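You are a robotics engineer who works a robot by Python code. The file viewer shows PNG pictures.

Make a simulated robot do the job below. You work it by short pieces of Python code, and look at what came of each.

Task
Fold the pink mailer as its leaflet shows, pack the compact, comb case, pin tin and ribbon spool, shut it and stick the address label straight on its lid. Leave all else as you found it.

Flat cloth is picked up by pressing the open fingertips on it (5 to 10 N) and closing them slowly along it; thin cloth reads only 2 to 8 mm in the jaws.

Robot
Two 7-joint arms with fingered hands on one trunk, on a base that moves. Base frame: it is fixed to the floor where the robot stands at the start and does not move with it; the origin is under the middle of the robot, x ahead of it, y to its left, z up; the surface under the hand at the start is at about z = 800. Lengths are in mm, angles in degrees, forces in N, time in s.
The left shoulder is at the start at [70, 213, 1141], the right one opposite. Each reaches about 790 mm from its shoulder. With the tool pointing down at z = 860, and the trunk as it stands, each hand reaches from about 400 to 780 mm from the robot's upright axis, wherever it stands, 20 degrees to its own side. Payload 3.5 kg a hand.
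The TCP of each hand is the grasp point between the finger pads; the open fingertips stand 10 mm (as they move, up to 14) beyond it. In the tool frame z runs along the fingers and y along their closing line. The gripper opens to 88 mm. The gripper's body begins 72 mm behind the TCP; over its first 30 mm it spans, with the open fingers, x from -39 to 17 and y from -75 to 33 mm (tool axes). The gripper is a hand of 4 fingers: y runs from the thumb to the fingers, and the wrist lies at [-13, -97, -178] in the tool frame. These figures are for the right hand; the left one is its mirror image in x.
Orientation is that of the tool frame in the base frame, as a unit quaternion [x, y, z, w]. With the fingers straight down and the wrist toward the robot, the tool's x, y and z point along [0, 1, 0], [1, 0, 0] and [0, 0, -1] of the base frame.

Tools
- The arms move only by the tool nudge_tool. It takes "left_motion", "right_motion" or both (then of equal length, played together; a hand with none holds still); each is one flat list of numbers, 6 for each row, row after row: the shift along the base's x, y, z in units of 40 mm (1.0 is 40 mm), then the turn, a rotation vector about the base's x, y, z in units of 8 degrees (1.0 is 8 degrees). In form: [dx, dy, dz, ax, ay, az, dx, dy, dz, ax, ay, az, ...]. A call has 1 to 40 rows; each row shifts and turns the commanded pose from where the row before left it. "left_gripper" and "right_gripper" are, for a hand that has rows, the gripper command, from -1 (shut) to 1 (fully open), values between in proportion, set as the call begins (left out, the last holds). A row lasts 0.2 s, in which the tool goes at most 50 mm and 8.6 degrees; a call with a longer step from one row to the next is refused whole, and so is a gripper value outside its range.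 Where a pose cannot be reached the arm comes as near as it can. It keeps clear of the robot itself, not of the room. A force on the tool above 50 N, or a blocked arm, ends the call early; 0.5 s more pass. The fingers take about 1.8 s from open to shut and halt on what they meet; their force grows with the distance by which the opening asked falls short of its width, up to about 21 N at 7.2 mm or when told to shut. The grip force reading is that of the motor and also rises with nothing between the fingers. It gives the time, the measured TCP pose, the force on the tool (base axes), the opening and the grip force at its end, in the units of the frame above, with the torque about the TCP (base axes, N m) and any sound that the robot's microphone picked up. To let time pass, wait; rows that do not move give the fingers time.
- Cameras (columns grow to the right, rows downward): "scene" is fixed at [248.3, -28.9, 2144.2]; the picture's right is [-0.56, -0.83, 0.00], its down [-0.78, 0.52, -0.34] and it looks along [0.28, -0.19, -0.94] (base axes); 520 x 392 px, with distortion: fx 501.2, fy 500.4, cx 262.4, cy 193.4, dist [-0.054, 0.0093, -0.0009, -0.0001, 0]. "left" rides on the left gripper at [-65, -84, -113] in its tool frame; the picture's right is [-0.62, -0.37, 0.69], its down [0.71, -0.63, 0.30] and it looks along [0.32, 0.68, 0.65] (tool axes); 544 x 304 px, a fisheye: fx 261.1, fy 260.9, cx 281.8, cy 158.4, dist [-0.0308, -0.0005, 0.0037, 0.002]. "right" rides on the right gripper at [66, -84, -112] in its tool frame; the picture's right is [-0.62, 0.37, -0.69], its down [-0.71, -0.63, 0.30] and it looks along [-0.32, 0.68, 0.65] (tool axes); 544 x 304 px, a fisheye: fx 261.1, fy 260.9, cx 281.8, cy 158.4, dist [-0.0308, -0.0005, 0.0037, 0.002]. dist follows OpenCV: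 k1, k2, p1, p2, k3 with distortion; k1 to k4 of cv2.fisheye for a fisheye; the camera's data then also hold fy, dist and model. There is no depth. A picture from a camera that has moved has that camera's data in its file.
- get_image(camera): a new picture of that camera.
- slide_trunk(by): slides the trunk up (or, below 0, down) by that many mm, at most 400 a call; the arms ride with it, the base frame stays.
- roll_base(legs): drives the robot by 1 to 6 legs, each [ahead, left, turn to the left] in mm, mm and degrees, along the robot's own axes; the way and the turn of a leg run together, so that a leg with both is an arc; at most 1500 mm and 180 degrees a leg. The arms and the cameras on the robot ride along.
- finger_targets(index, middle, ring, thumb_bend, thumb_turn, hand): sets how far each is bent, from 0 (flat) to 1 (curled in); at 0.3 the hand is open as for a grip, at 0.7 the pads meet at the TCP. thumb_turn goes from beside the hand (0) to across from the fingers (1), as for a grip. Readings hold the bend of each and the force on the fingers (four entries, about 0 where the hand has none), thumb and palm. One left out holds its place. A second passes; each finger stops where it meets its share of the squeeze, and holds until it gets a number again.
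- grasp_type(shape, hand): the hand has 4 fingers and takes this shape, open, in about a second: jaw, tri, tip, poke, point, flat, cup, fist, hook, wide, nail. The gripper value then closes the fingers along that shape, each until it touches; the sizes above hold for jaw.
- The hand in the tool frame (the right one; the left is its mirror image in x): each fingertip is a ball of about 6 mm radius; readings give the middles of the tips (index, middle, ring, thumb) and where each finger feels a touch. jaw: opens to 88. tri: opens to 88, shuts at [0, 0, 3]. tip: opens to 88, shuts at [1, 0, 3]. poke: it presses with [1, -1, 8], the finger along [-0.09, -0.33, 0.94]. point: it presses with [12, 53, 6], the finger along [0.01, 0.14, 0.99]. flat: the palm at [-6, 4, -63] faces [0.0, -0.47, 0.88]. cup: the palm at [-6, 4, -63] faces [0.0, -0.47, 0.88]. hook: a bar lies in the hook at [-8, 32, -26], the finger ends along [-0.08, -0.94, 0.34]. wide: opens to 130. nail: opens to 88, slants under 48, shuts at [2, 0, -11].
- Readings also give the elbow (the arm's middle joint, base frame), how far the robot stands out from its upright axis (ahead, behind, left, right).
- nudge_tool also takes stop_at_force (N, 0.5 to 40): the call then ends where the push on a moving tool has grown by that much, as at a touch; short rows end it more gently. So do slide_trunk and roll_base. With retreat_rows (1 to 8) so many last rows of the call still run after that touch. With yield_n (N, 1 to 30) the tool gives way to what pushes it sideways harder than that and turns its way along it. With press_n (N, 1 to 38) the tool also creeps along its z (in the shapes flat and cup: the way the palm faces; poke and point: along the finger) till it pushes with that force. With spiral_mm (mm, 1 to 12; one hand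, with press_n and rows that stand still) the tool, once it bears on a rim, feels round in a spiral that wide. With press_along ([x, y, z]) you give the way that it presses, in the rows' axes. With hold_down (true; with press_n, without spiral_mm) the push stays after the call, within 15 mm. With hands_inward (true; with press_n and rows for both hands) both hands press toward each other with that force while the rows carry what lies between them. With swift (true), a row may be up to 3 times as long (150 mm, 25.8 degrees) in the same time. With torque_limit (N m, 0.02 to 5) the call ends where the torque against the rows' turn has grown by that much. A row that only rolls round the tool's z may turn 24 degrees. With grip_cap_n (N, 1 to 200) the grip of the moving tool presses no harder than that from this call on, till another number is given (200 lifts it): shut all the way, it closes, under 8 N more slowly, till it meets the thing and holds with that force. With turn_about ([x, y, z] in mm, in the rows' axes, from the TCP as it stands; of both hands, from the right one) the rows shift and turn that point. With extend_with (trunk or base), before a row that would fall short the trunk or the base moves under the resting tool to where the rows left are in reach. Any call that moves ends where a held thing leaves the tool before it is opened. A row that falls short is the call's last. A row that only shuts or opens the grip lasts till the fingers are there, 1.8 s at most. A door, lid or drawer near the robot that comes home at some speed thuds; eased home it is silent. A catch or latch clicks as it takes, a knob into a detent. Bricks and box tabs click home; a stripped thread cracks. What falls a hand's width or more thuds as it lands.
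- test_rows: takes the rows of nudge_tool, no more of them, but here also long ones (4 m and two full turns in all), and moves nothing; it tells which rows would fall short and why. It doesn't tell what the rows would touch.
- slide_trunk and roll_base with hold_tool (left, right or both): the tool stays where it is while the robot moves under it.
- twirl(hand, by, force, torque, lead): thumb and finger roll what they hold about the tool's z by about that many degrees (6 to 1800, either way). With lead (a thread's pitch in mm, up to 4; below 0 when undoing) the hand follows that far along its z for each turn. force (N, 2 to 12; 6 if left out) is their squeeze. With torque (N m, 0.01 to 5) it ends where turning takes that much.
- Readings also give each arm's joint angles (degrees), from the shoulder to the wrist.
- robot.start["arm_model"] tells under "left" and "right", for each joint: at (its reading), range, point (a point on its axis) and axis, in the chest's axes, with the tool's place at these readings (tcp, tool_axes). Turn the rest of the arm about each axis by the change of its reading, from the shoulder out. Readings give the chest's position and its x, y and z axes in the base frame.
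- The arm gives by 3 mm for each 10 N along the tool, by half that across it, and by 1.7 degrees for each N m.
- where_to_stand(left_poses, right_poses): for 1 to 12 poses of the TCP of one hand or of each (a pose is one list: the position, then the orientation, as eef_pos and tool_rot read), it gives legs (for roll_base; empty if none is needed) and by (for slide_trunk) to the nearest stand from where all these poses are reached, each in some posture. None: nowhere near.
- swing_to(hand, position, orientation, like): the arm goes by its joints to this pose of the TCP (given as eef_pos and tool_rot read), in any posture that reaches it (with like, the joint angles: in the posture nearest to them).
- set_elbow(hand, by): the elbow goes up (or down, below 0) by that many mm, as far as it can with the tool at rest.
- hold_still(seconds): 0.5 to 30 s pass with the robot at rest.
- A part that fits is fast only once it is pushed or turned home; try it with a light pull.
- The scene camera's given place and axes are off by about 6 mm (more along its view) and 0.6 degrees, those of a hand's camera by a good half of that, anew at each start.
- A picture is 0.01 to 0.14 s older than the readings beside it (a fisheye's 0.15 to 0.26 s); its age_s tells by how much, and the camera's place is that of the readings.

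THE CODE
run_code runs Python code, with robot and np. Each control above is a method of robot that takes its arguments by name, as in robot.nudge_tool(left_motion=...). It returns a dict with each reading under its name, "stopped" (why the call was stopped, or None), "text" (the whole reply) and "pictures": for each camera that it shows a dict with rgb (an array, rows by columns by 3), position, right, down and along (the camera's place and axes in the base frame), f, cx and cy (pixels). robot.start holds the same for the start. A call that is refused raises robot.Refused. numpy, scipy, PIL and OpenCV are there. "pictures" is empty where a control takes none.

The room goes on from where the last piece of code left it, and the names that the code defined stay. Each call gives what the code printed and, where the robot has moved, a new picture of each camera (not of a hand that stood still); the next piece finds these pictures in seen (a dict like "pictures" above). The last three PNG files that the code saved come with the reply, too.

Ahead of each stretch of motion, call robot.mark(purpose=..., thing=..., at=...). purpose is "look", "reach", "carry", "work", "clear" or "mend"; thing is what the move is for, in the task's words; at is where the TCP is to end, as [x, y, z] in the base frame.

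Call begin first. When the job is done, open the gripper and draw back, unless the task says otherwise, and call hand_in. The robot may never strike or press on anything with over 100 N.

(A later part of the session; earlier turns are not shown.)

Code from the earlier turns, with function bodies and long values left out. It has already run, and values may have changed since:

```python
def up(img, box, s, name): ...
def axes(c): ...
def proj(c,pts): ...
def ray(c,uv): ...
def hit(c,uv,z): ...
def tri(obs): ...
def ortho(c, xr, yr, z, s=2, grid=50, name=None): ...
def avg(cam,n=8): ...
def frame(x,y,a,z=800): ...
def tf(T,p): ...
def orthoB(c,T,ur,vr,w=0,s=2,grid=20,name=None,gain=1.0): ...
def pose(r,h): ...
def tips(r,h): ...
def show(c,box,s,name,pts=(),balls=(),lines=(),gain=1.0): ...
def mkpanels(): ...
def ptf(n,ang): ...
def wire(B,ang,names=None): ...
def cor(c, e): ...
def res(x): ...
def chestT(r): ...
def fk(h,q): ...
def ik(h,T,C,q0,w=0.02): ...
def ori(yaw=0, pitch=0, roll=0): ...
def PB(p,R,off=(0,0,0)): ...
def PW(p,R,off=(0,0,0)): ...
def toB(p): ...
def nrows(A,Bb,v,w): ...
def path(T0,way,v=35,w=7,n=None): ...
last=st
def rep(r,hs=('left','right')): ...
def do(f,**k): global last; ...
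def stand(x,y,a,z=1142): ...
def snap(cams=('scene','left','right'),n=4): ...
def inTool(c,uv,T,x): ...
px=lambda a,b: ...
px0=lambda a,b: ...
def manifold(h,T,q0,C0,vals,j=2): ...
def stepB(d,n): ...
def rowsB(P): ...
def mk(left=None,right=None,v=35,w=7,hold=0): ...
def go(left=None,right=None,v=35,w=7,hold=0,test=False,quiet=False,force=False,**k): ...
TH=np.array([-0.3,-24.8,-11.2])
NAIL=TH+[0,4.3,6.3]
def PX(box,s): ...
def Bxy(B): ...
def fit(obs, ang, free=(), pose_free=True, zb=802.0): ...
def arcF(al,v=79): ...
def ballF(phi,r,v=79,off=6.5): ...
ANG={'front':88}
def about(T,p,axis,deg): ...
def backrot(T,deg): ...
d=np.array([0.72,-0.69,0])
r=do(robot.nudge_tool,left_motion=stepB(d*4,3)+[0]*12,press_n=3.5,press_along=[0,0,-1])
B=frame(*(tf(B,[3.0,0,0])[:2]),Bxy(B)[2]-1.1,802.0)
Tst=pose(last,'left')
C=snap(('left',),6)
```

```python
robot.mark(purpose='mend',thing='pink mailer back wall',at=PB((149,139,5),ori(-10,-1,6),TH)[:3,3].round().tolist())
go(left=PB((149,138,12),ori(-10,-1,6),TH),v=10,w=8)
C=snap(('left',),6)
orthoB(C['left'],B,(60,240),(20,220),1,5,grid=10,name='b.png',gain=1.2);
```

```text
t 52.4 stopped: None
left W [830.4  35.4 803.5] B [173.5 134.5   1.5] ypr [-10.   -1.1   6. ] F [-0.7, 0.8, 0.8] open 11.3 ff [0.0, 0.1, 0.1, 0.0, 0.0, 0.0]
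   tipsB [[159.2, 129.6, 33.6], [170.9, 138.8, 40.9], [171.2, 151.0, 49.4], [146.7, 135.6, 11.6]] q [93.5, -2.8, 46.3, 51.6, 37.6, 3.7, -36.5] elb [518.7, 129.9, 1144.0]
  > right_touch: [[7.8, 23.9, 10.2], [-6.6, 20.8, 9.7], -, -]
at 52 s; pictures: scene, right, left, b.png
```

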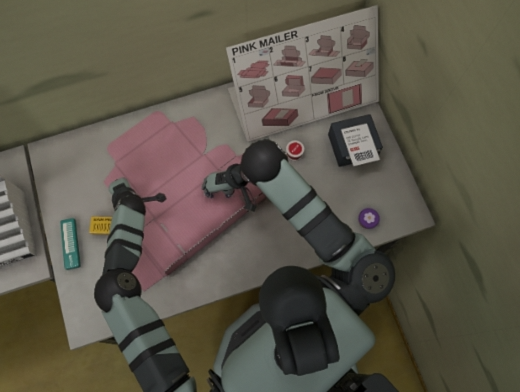

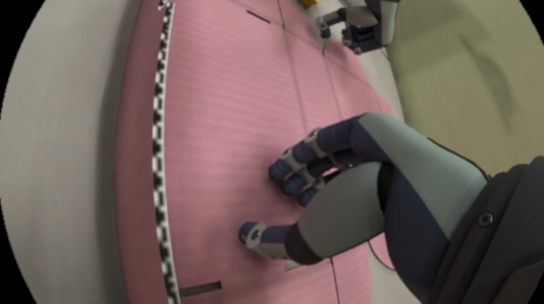

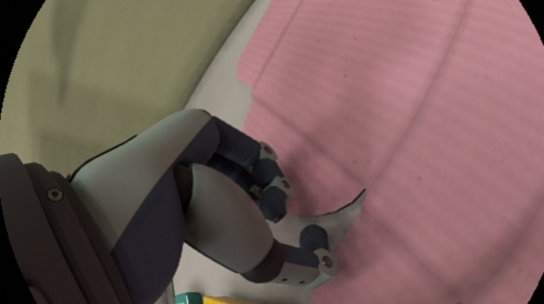

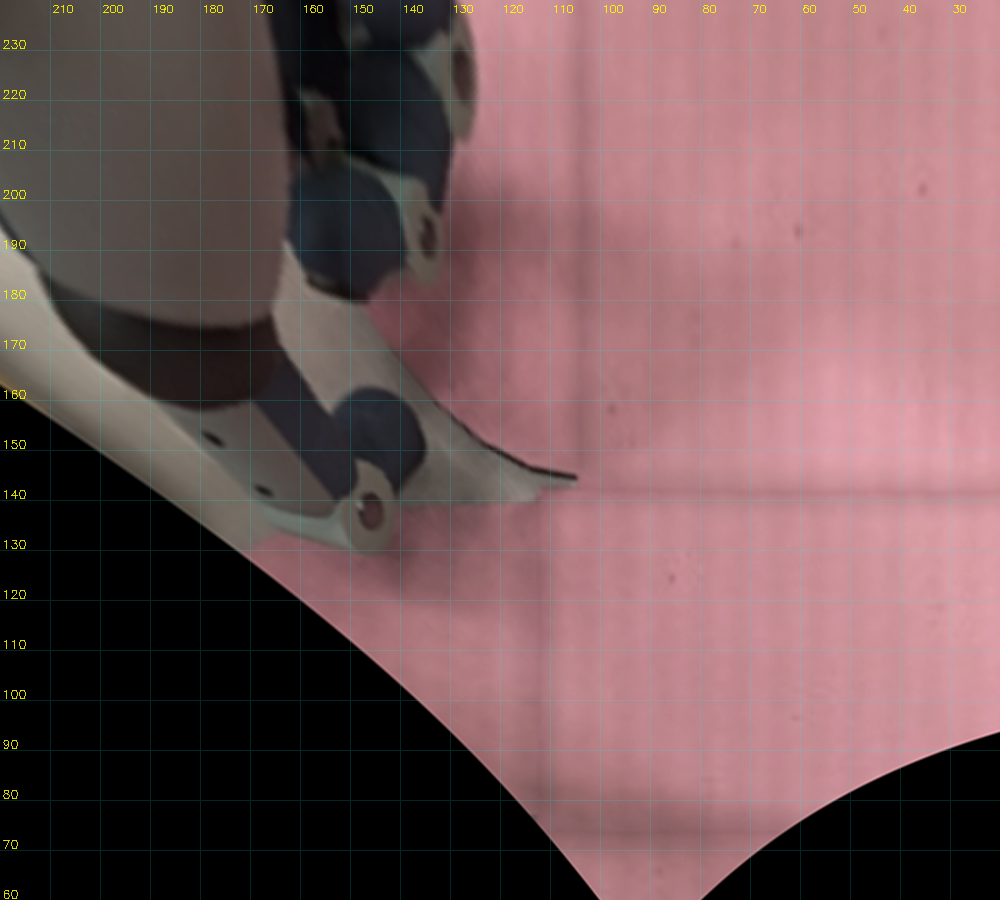

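```python
TH=np.array([-1.8,-26.4,-10.2]);NAIL=TH+[0,4,6.6]
go(left=PB((151,138.5,5.0),ori(-10,-1,6),TH),v=4)
r=do(robot.nudge_tool,left_motion=stepB(d*15,8)+[0]*12,press_n=4,press_along=[0,0,-1]);rep(r);print(r['left_fingertips'][3])
C=snap(('left',),6)
orthoB(C['left'],B,(60,240),(20,220),1,5,grid=10,name='b.png',gain=1.2);
```

```text
t 53.6 stopped: None
left W [834.5  37.8 797.4] B [177.9 136.4  -4.6] ypr [-10.1  -1.1   6. ] F [-0.3, -0.4, 2.5] open 11.3 ff [0.0, 0.0, 0.1, 0.0, 1.4, 0.1]
   tipsB [[163.5, 131.5, 27.5], [175.3, 140.7, 34.8], [175.6, 152.9, 43.3], [151.9, 138.1, 5.8]] q [91.8, -3.7, 45.4, 48.0, 36.5, 2.3, -37.5] elb [518.6, 122.9, 1132.4]
  > left_touch: [-, -, -, [-7.3, -23.5, -2.4]]
  > right_touch: [[8.1, 24.8, 10.3], [-6.9, 20.6, 10.6], -, [2.9, -25.9, 9.6]]
t 55.8 stopped: None
left W [845.9  31.2 796.5] B [188.4 128.4  -5.5] ypr [-10.2  -1.4   6. ] F [-4.6, 3.8, 3.2] open 12.4 ff [0.0, 0.0, 0.1, 0.0, 10.2, 0.0]
   tipsB [[174.1, 123.5, 26.6], [185.9, 132.6, 33.9], [186.3, 144.8, 42.5], [160.5, 132.2, 3.4]] q [89.1, -7.9, 44.0, 38.6, 36.7, -2.6, -39.2] elb [520.2, 105.1, 1120.9]
right W [ 693.3 -184.6  812.4] B [  9.8 -66.5  10.4] ypr [45.2  0.1 -0.2] F [3.9, -1.4, 28.1] open 34.1 ff [25.4, 3.0, 0.0, 0.0, 1.0, 0.0]
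   tipsB [[22.2, -48.1, 7.3], [31.0, -57.3, 8.6], [42.2, -66.4, 10.6], [-7.0, -83.1, 9.0]] q [116.3, -5.7, -18.8, 104.7, -45.2, 14.8, -44.5] elb [549.9, -239.4, 1249.6]
  > left_mean force: [-5.59, 3.45, 5.14]
  > left_touch: [-, -, -, [-3.5, -24.9, -3.8]]
  > right_mean force: [3.57, -1.21, 28.59]
  > right_touch: [[8.0, 24.1, 10.0], [-7.2, 21.0, 10.4], -, [2.3, -25.8, 10.3]]
[-0.4, -28.3, -8.3]
at 56 s; pictures: scene, left, b.png
```

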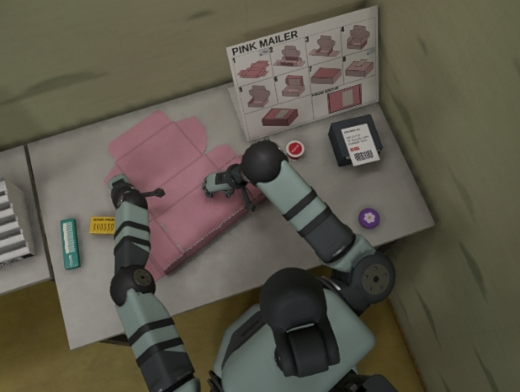

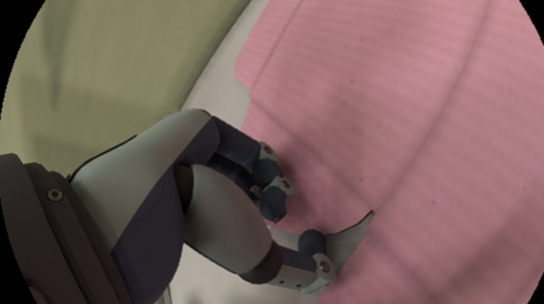

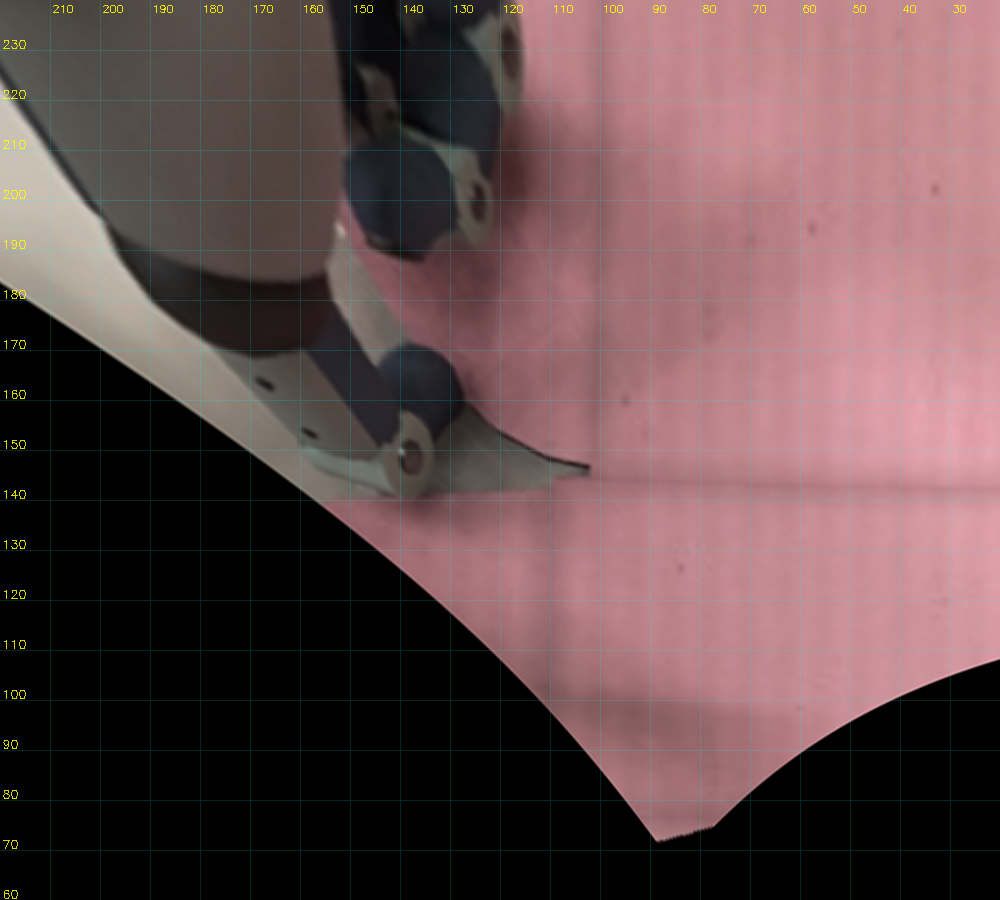

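```python
B=frame(*(tf(B,[1.8,-1,0])[:2]),Bxy(B)[2]-0.9,802.0)
Tst=pose(last,'left')
def sh(T,dB):
    T=T.copy();T[:3,3]+=B[:3,:3]@np.array(dB,float);return T
robot.mark(purpose='work',thing='pink mailer back wall',at=backrot(Tst,45)[:3,3].round().tolist())
go(left=[backrot(sh(Tst,d*e),a) for a,e in[(0.3,1.5),(1.5,2.5),(3,3),(6,3.5),(9,3.5)]],v=2.5,w=2,hold=2);print(last['left_fingertips'][3])
C=snap(('left',),6)
show(C['left'],(200,100,440,304),4,'a.png',gain=1.4);
```

```text
t 58.3 stopped: None
left W [847.2  29.  811.3] B [185.6 130.    9.3] ypr [-9.4  7.8  7.4] F [-2.3, 2.8, -2.1] open 12.6 ff [0.0, 0.1, 0.1, 0.0, 6.5, 0.0]
   tipsB [[166.4, 124.9, 38.7], [176.7, 134.2, 47.8], [175.5, 146.5, 56.2], [156.6, 133.3, 13.5]] q [94.0, -2.8, 44.4, 55.5, 32.8, 14.2, -34.3] elb [520.0, 132.2, 1145.8]
  > left_mean force: [-2.02, 2.67, -2.12]
  > left_touch: [-, -, -, [-4.4, -25.6, -3.8]]
  > right_mean force: [4.25, -1.4, 28.08]
  > right_touch: [[8.1, 24.0, 10.7], [-6.2, 20.9, 9.6], -, [3.0, -26.1, 9.9]]
[-0.4, -28.3, -8.3]
at 58 s; pictures: scene, left, a.png
```

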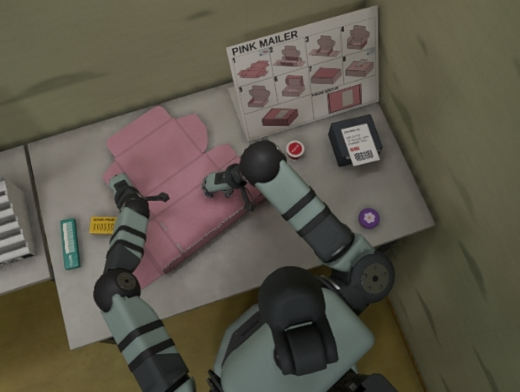

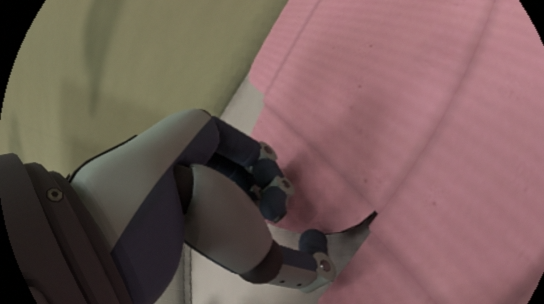

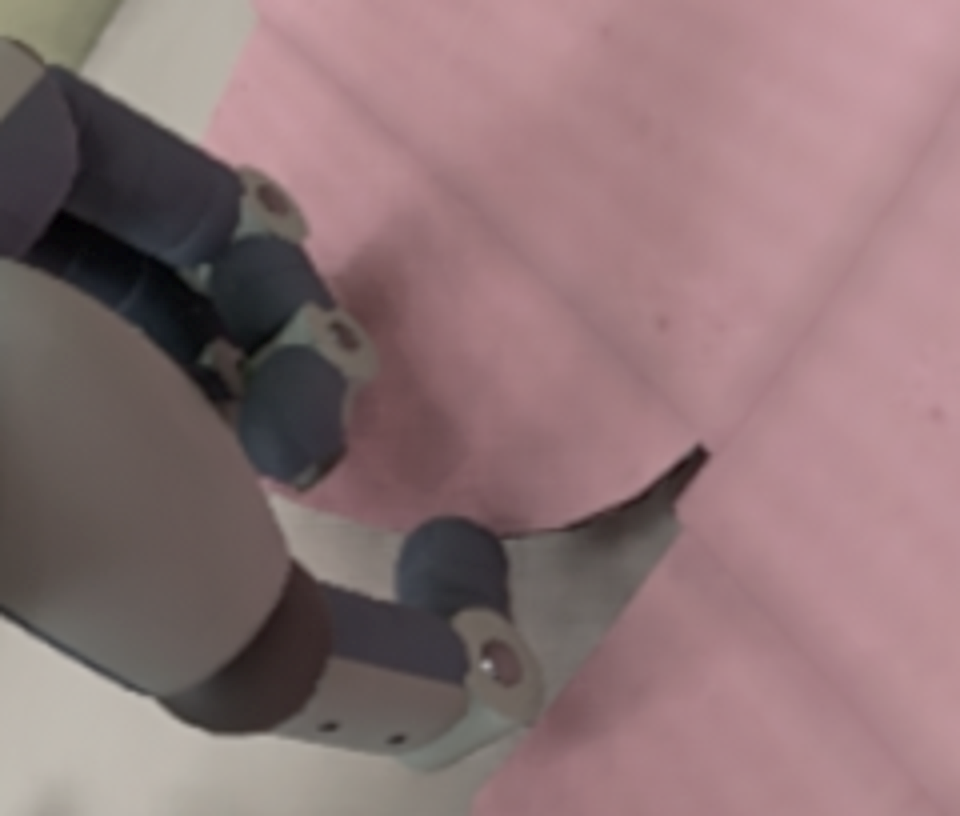

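```python
W=[backrot(sh(Tst,d*e),a) for a,e in[(14,4),(20,4.5),(27,5),(34,5),(41,5),(48,5)]]
go(left=W,v=7,w=4,hold=2);print(last['left_fingertips'][3])
C=snap()
show(C['right'],(100,0,500,304),3,'a.png',gain=1.3,lines=wire(B,{**ANG,'back':45}))
show(C['scene'],(90,80,300,290),5,'b.png',lines=wire(B,{**ANG,'back':45}),gain=1.3);
```

```text
t 61.5 stopped: None
left W [816.3  24.6 885.7] B [154.4 129.   83.7] ypr [-13.2  46.2  15.7] F [0.5, 0.1, 1.0] open 11.2 ff [0.0, 0.0, 0.1, 0.0, 0.0, 0.1]
   tipsB [[121.0, 123.9, 94.5], [123.3, 133.2, 108.0], [117.0, 145.5, 113.8], [128.3, 129.4, 70.2]] q [99.7, -0.6, 37.3, 87.1, 27.0, 72.1, -21.2] elb [519.3, 146.9, 1175.2]
  > left_mean force: [-0.19, 0.2, 0.33]
  > right_mean force: [4.42, -1.03, 28.44]
  > right_touch: [[7.8, 23.8, 9.5], [-7.7, 21.6, 10.3], -, [2.9, -26.5, 10.1]]
[-2.9, -27.4, -10.2]
at 62 s; pictures: scene, left, a.png, b.png
```

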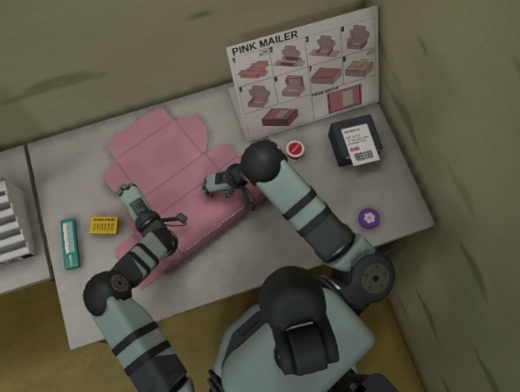

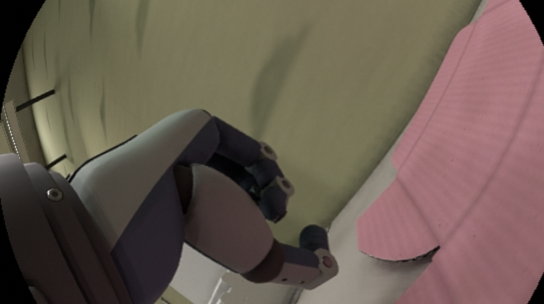

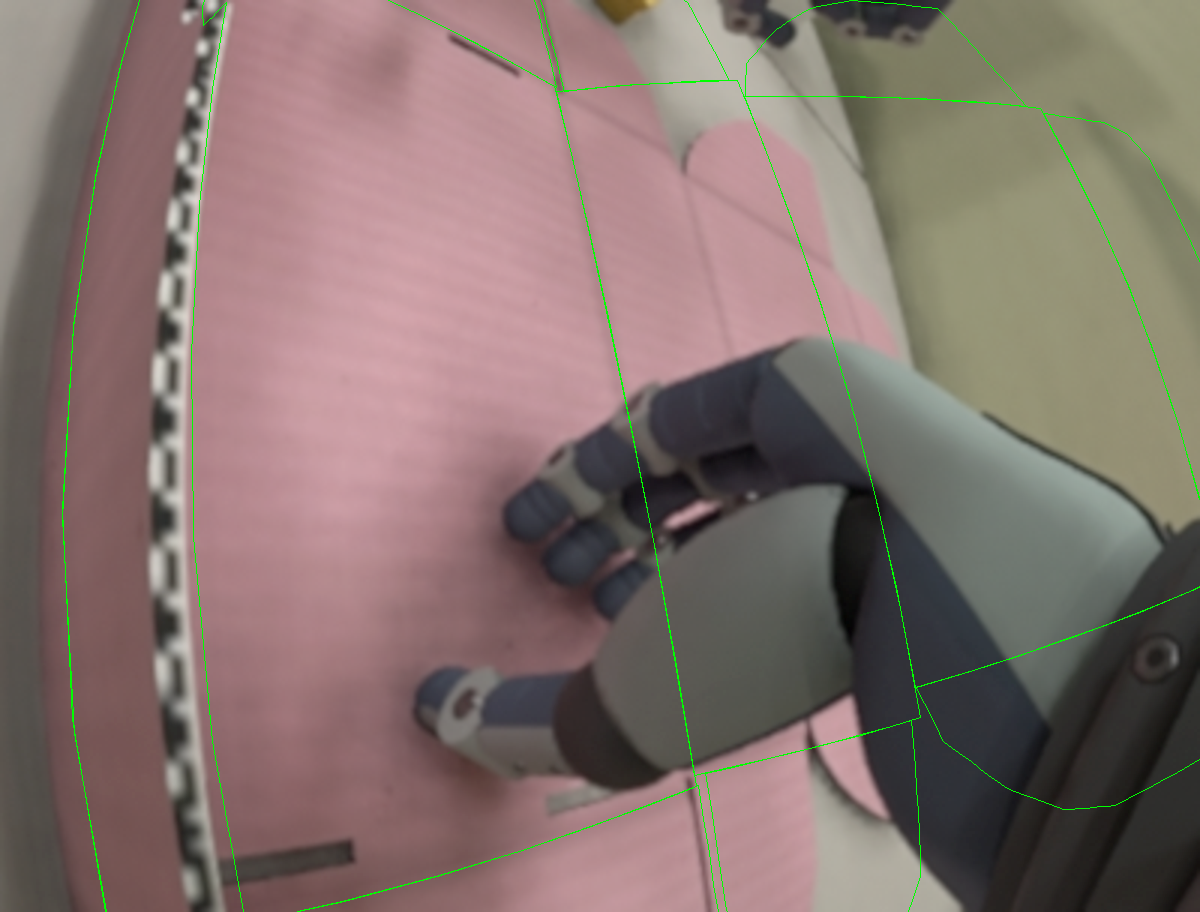

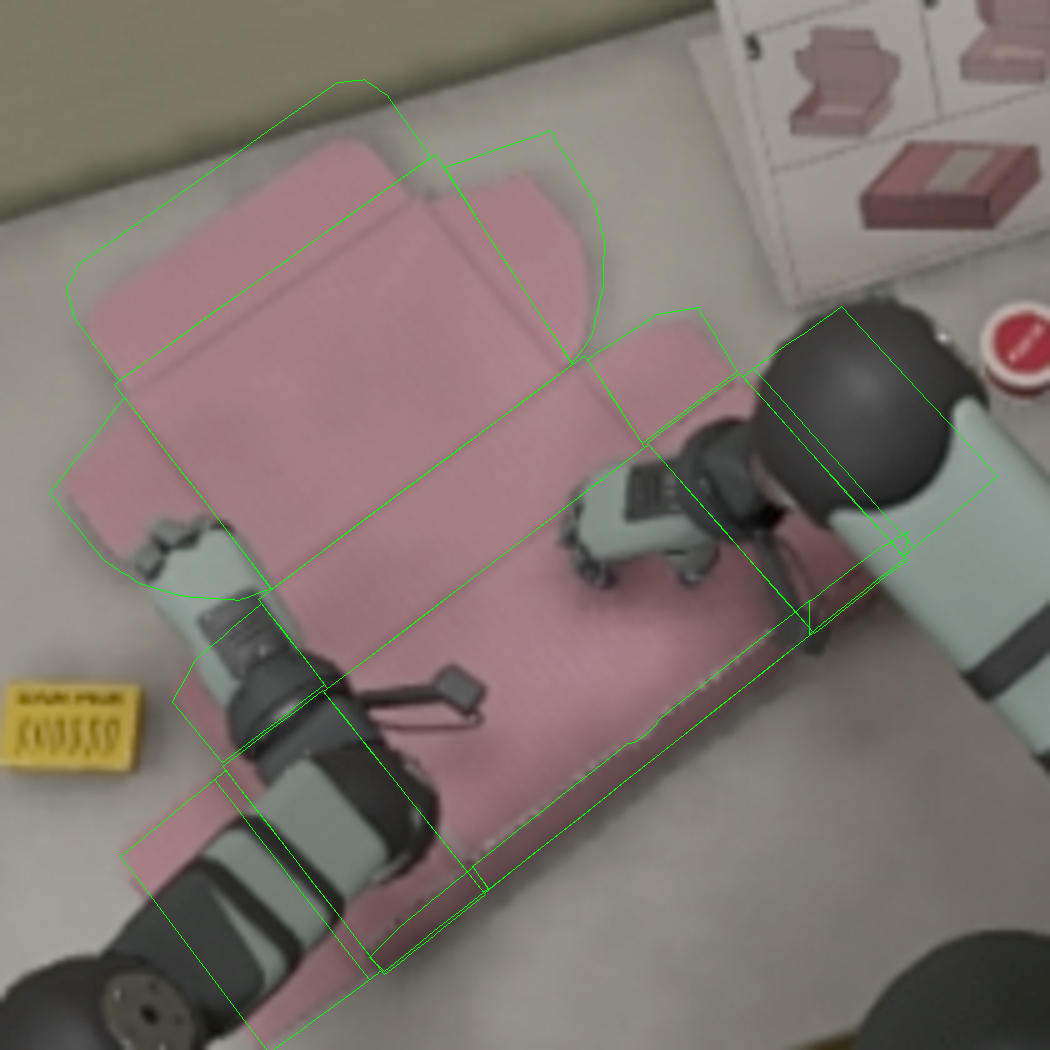

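```python
A0={**ANG,'back':8}
show(C['left'],(330,0,544,304),4,'a.png',gain=1.3,lines=wire(B,A0))
show(C['right'],(260,0,420,150),7,'b.png',gain=1.3,lines=wire(B,A0))
show(C['scene'],(90,90,300,300),5,'c.png',lines=wire(B,A0),gain=1.3);
```

```text
at 62 s; pictures: a.png, b.png, c.png
```

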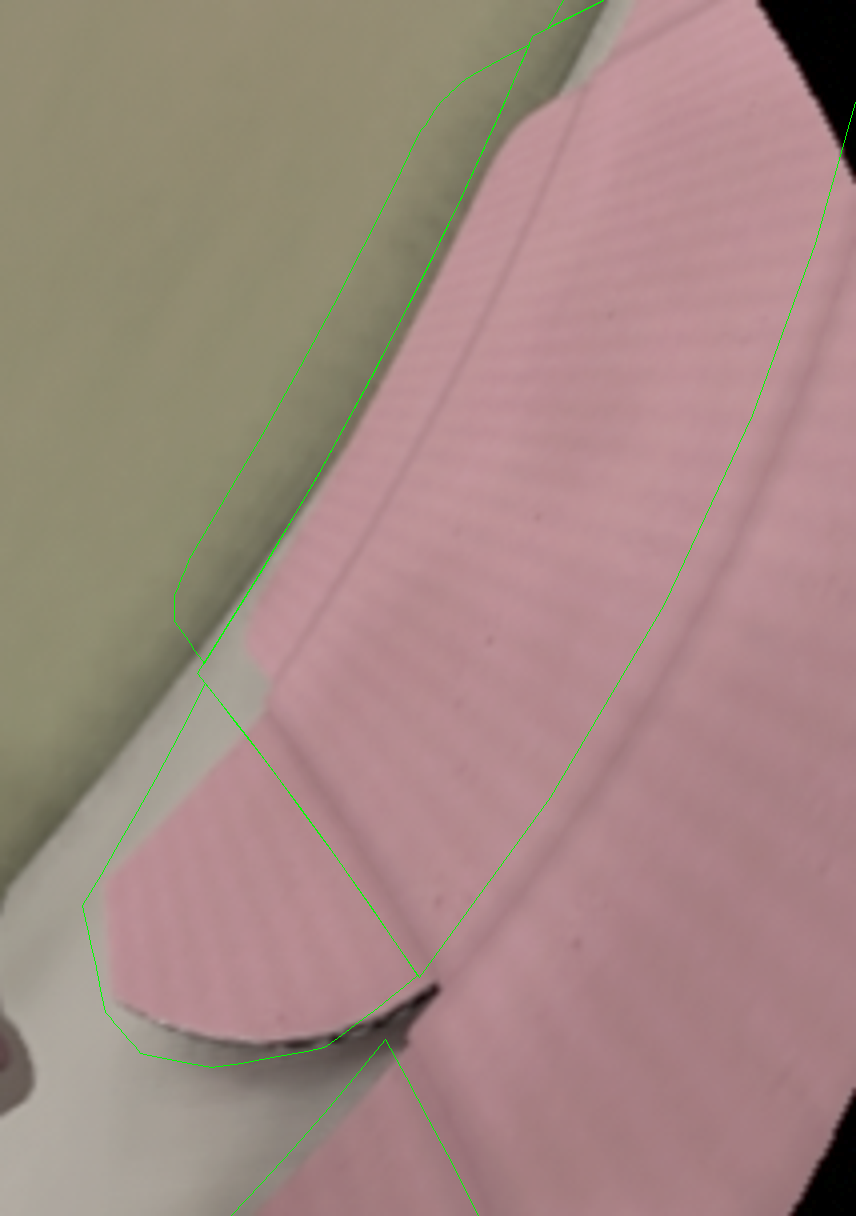

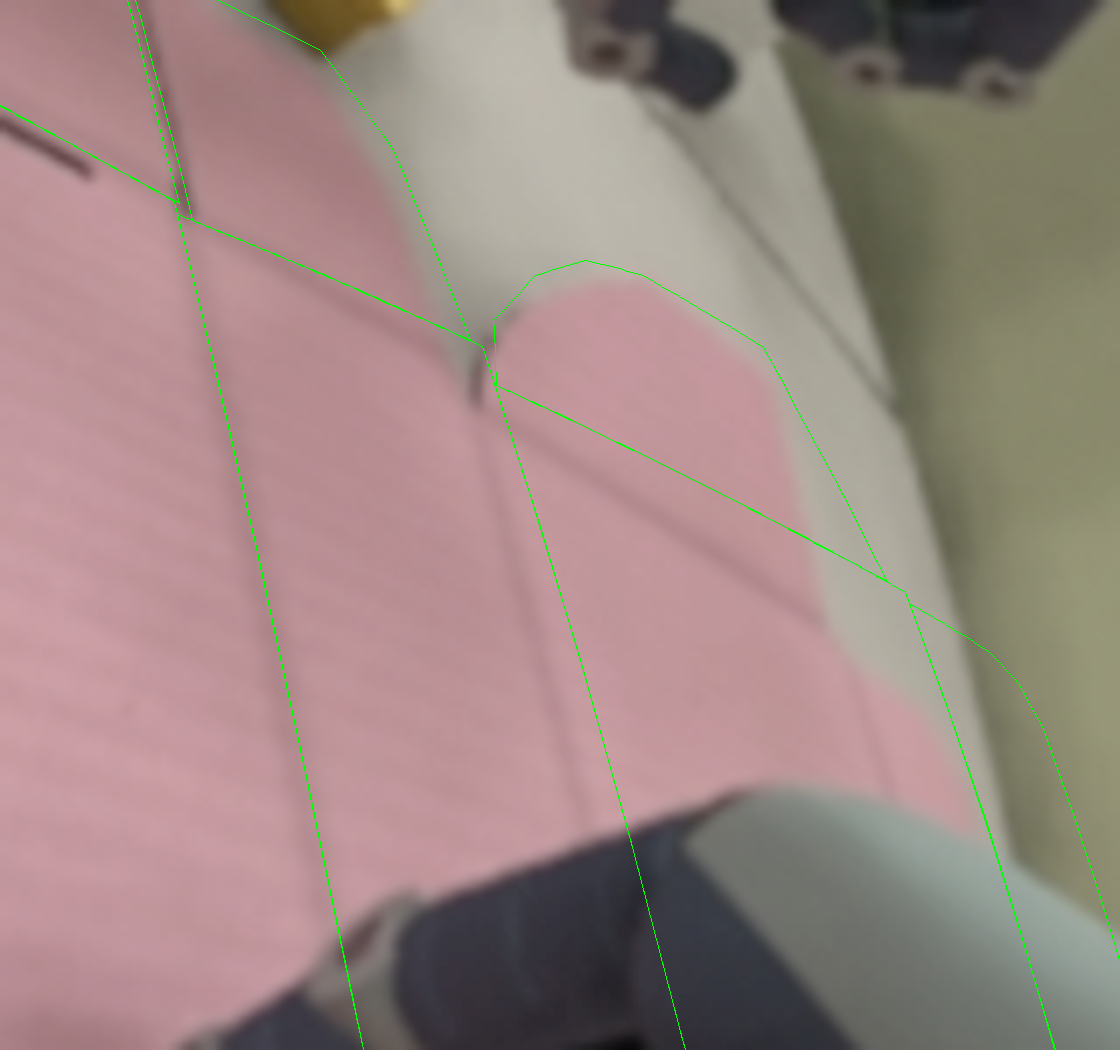

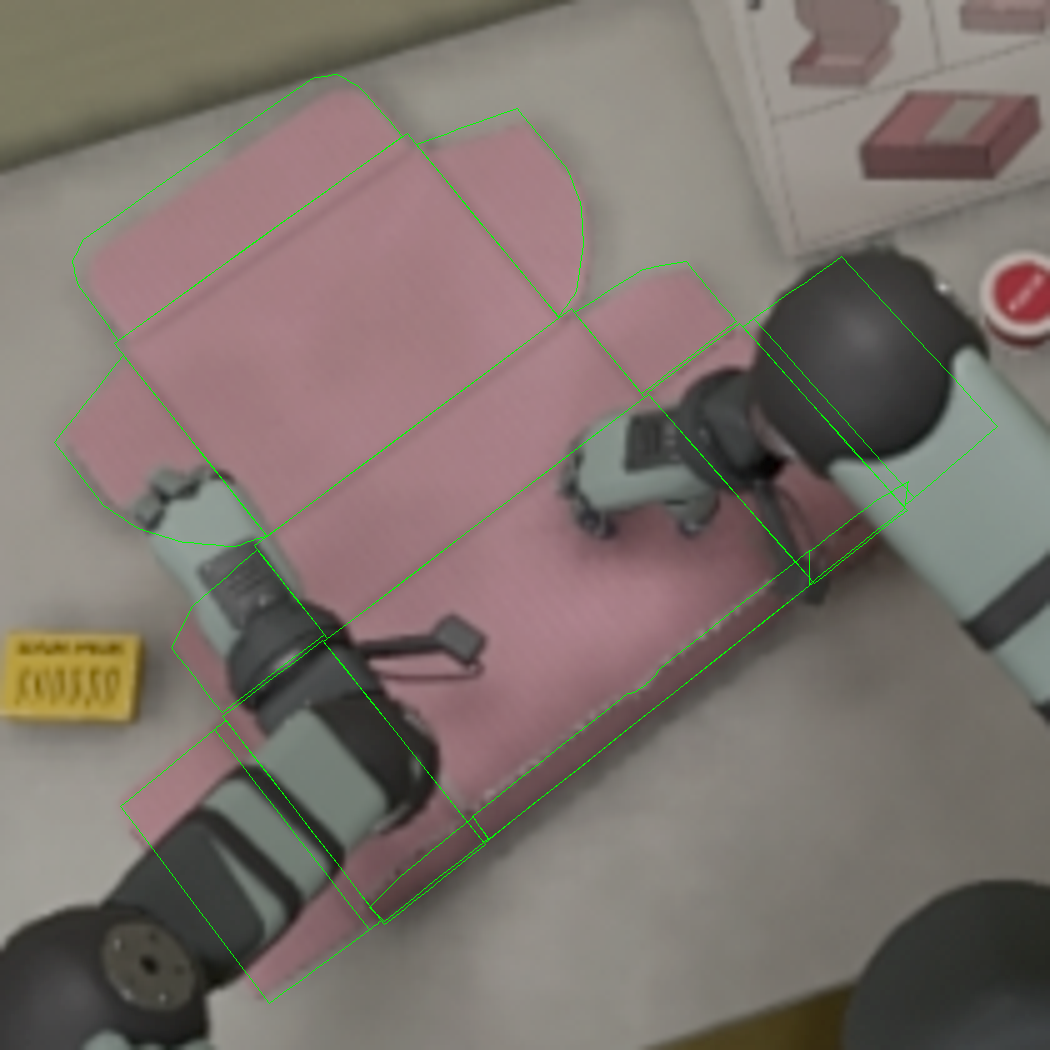

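```python
pl=PX((330,0),4);pr=PX((260,0),7);ps=PX((90,90),5);Lc,Rc,S=C['left'],C['right'],C['scene']
obs=[(Lc,pl(104,880),'dfL',(262,166)),(Lc,pl(266,713),'lid',(280,105)),(Lc,pl(438,984),'lid',(145,105)),(Lc,pl(582,92),'lid',(289,-102)),(Lc,pl(408,1044),'back',(143.5,114)),(Lc,pl(246,632),'tuck',(344,95)),
(Rc,pr(772,398),'dfL',(262,166)),(Rc,pr(825,625),'lid',(280,105)),(Rc,pr(478,410),'lid',(145,105)),(Rc,pr(190,215),'base',(76,114)),(Rc,pr(588,830),'back',[(143.5,0),(143.5,100)]),
(S,ps(66,440),'dfL',(262,166)),(S,ps(522,122),'dfR',(262,-166)),(S,ps(122,808),'siL',(70.5,259.5)),(S,ps(266,998),'siL',(-70.5,259.5)),(S,ps(563,320),'lid',(143.5,-105)),(S,ps(645,395),'base',(75,-115))]
B,ANG=fit(obs,ANG,['back','lid','dfL'])
for p in[(158,130),(170,142),(192,157),(215,164),(259,164)]: print(p,tf(ptf('dfL',ANG),[*p,-1.7]).round(1))
print(toB(hit(S,ps(140,635),825)),toB(hit(S,ps(135,720),825)),toB(hit(S,ps(5,632),825)),toB(hit(S,ps(0,718),825)))
```

```text
pose [ 678.  -118.6    5.6] {'back': 1.8, 'lid': 0.6, 'dfL': 16.3} res [-1.8  2.6  1.   0.5  1.4 -0.1  1.5 -1.5 -0.3 -1.9  0.  -0.2 -0.3 -4.
 -0.6  0.5 -0.2  0.4  0.3  0.5 -0.3 -1.9 -1.2 -0.  -0.3 -1.6 -1.4 -1.2
  0.4 -0.6  0.4 -0.1  0.5]
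(158, 130) [157.8 129.7   8.6]
(170, 142) [169.6 141.2  12.4]
(192, 157) [191.4 155.6  17.6]
(215, 164) [214.3 162.3  20.5]
(259, 164) [258.3 162.3  22.3]
[130.370933   191.12631549  23.        ] [ 92.00715518 220.27875932  23.        ] [179.08678741 248.33665629  23.        ] [139.62913459 277.22454955  23.        ]
at 62 s; pictures: none, as the robot has not moved
```

```python
robot.mark(purpose='mend',thing='pink mailer back wall',at=tf(B,[135,195,20]).round().tolist())
r=do(robot.grasp_type,shape='flat',hand='left');rep(r,['left']);print(r['left_fingertips'],r['left_bend'])
C=snap()
show(C['left'],(60,0,460,304),3,'a.png',gain=1.5,balls=[(p,6) for p in tips(last,'left')])
show(C['scene'],(90,140,220,290),7,'b.png',gain=1.4,balls=[(p,6) for p in tips(last,'left')]+[(tf(pose(last,'left'),p),r_) for p,r_ in[((13,-50,-115),35),((13,-66,-136),42),((13,-97,-178),45),((-68,-91,-120),18)]]);
```

```text
t 62.4 stopped: None
left W [816.3  24.7 885.7] B [151.6 129.2  83.7] ypr [-12.4  46.2  15.7] F [0.3, 0.1, -0.3] open 0.0 ff [0.0, 0.0, 0.1, 0.0, 0.0, 0.0]
   tipsB [[191.2, 106.2, 152.1], [201.0, 124.3, 152.5], [192.3, 142.7, 150.4], [153.0, 80.2, 134.5]] q [99.7, -0.5, 37.3, 87.1, 27.0, 72.1, -21.2] elb [519.3, 146.9, 1175.2]
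  > right_touch: [[7.7, 24.6, 10.4], [-5.8, 22.8, 10.1], -, [3.1, -25.7, 9.7]]
[[-9.1, 79.5, -19.1], [8.9, 83.7, -10.1], [26.5, 73.6, -13.0], [-38.5, 44.8, -38.5]] [0.01, 0.05, 0.09, 0.35, 0.19]
at 62 s; pictures: scene, left, a.png, b.png
```

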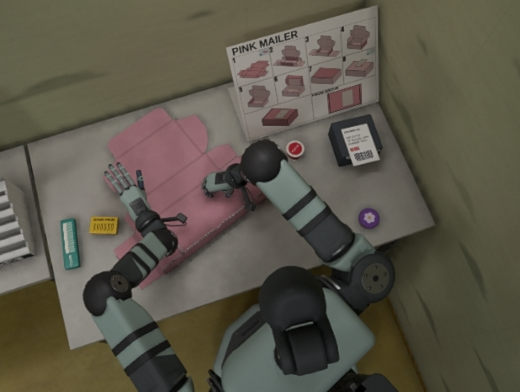

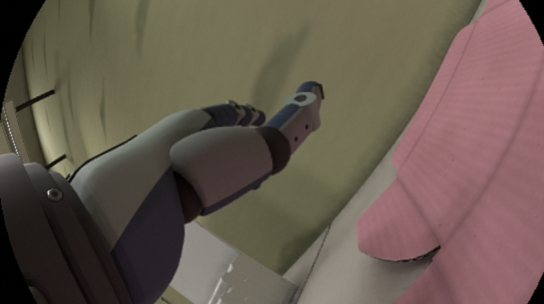

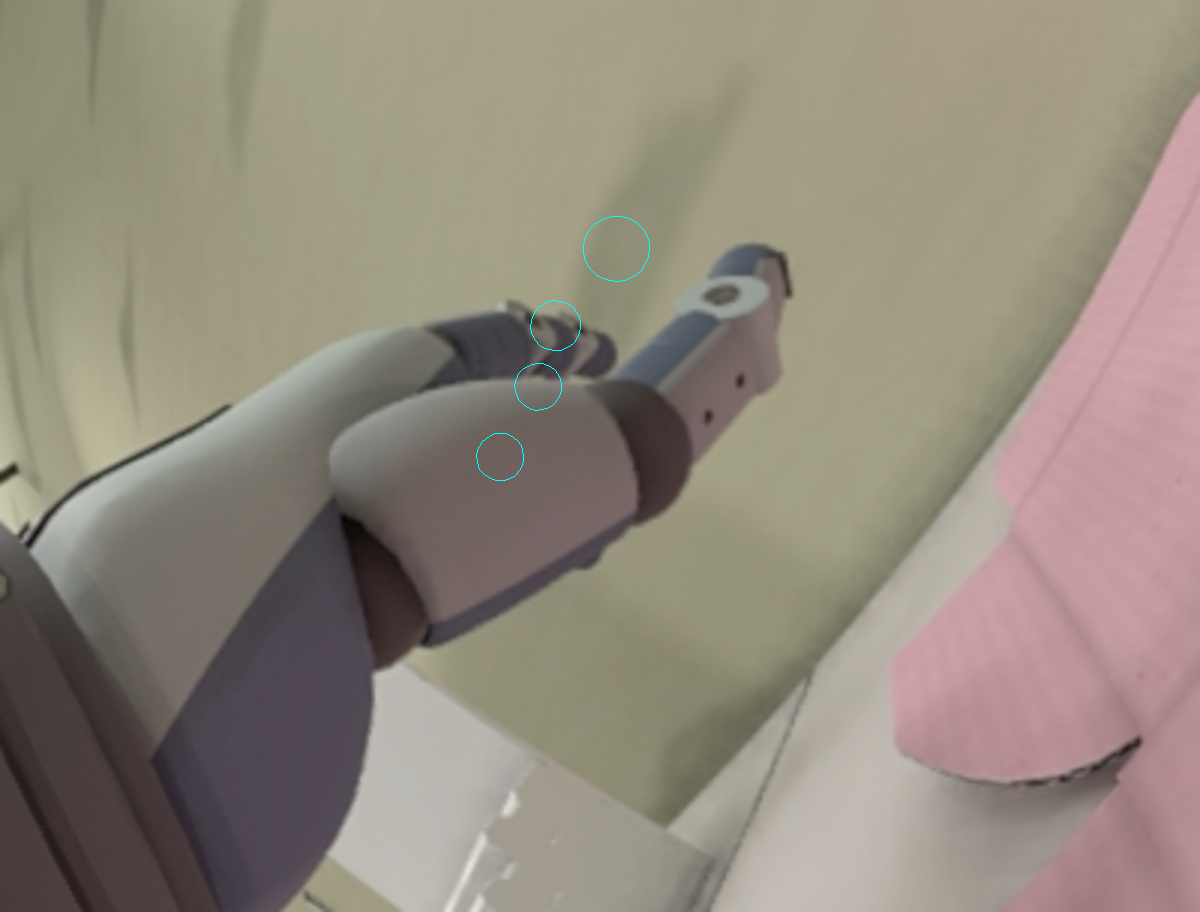

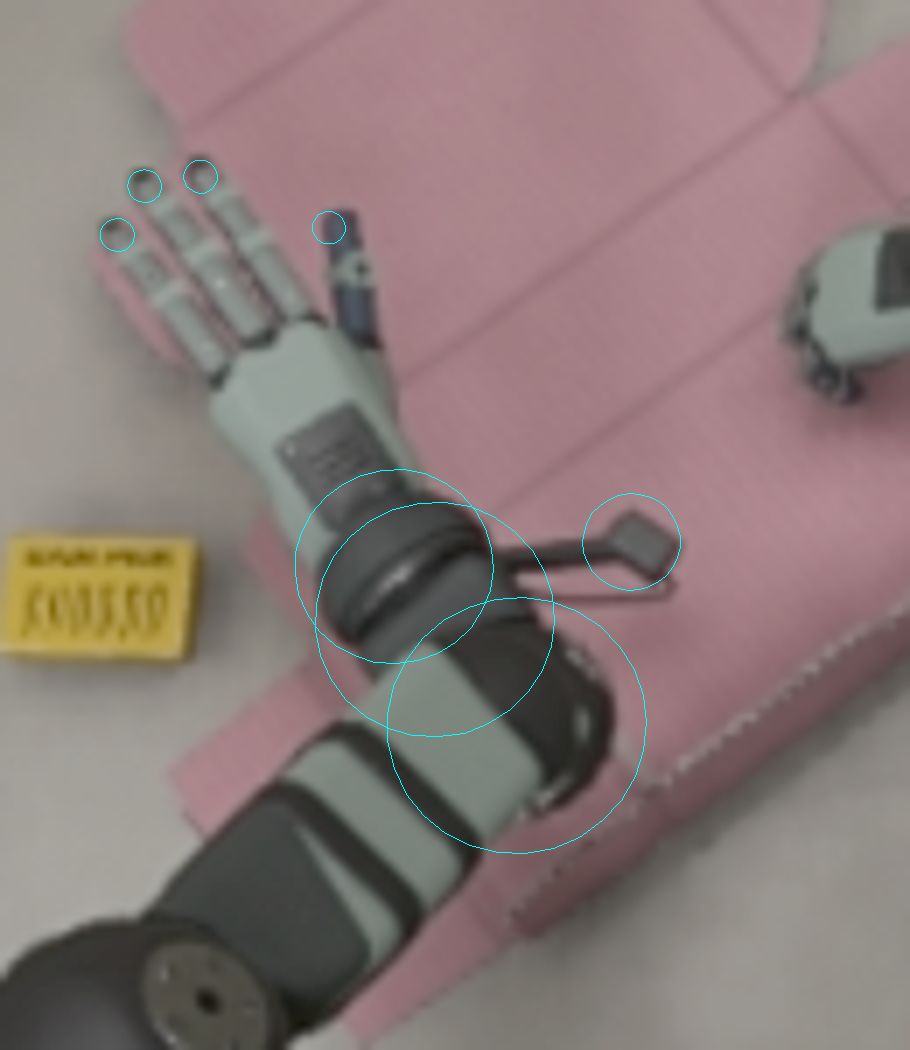

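```python
r=do(robot.finger_targets,index=0.1,middle=0.03,ring=0.03,thumb_bend=1.0,thumb_turn=0.25,hand='left')
print(r['left_fingertips'],r['left_bend'],r['left_finger forces'])
C=snap()
r=robot.get_image(camera='left');print(r.keys());print(r['text'][:1500])
show(C['left'],(60,0,460,304),3,'a.png',gain=1.5,balls=[(p,6) for p in tips(last,'left')])
show(C['scene'],(90,140,220,290),7,'b.png',gain=1.4,balls=[(p,6) for p in tips(last,'left')]);
```

```text
[[-7.7, 71.7, -11.0], [9.0, 86.2, -12.6], [26.7, 80.2, -17.3], [-31.6, 34.3, -36.8]] [0.1, 0.03, 0.02, 1.0, 0.24] [0.0, 0.0, 0.1, 0.0, 0.1, 0.0]
dict_keys(['stopped', 'text', 'taken', 'pictures'])
taken
at 64 s; pictures: scene, left, a.png, b.png
```

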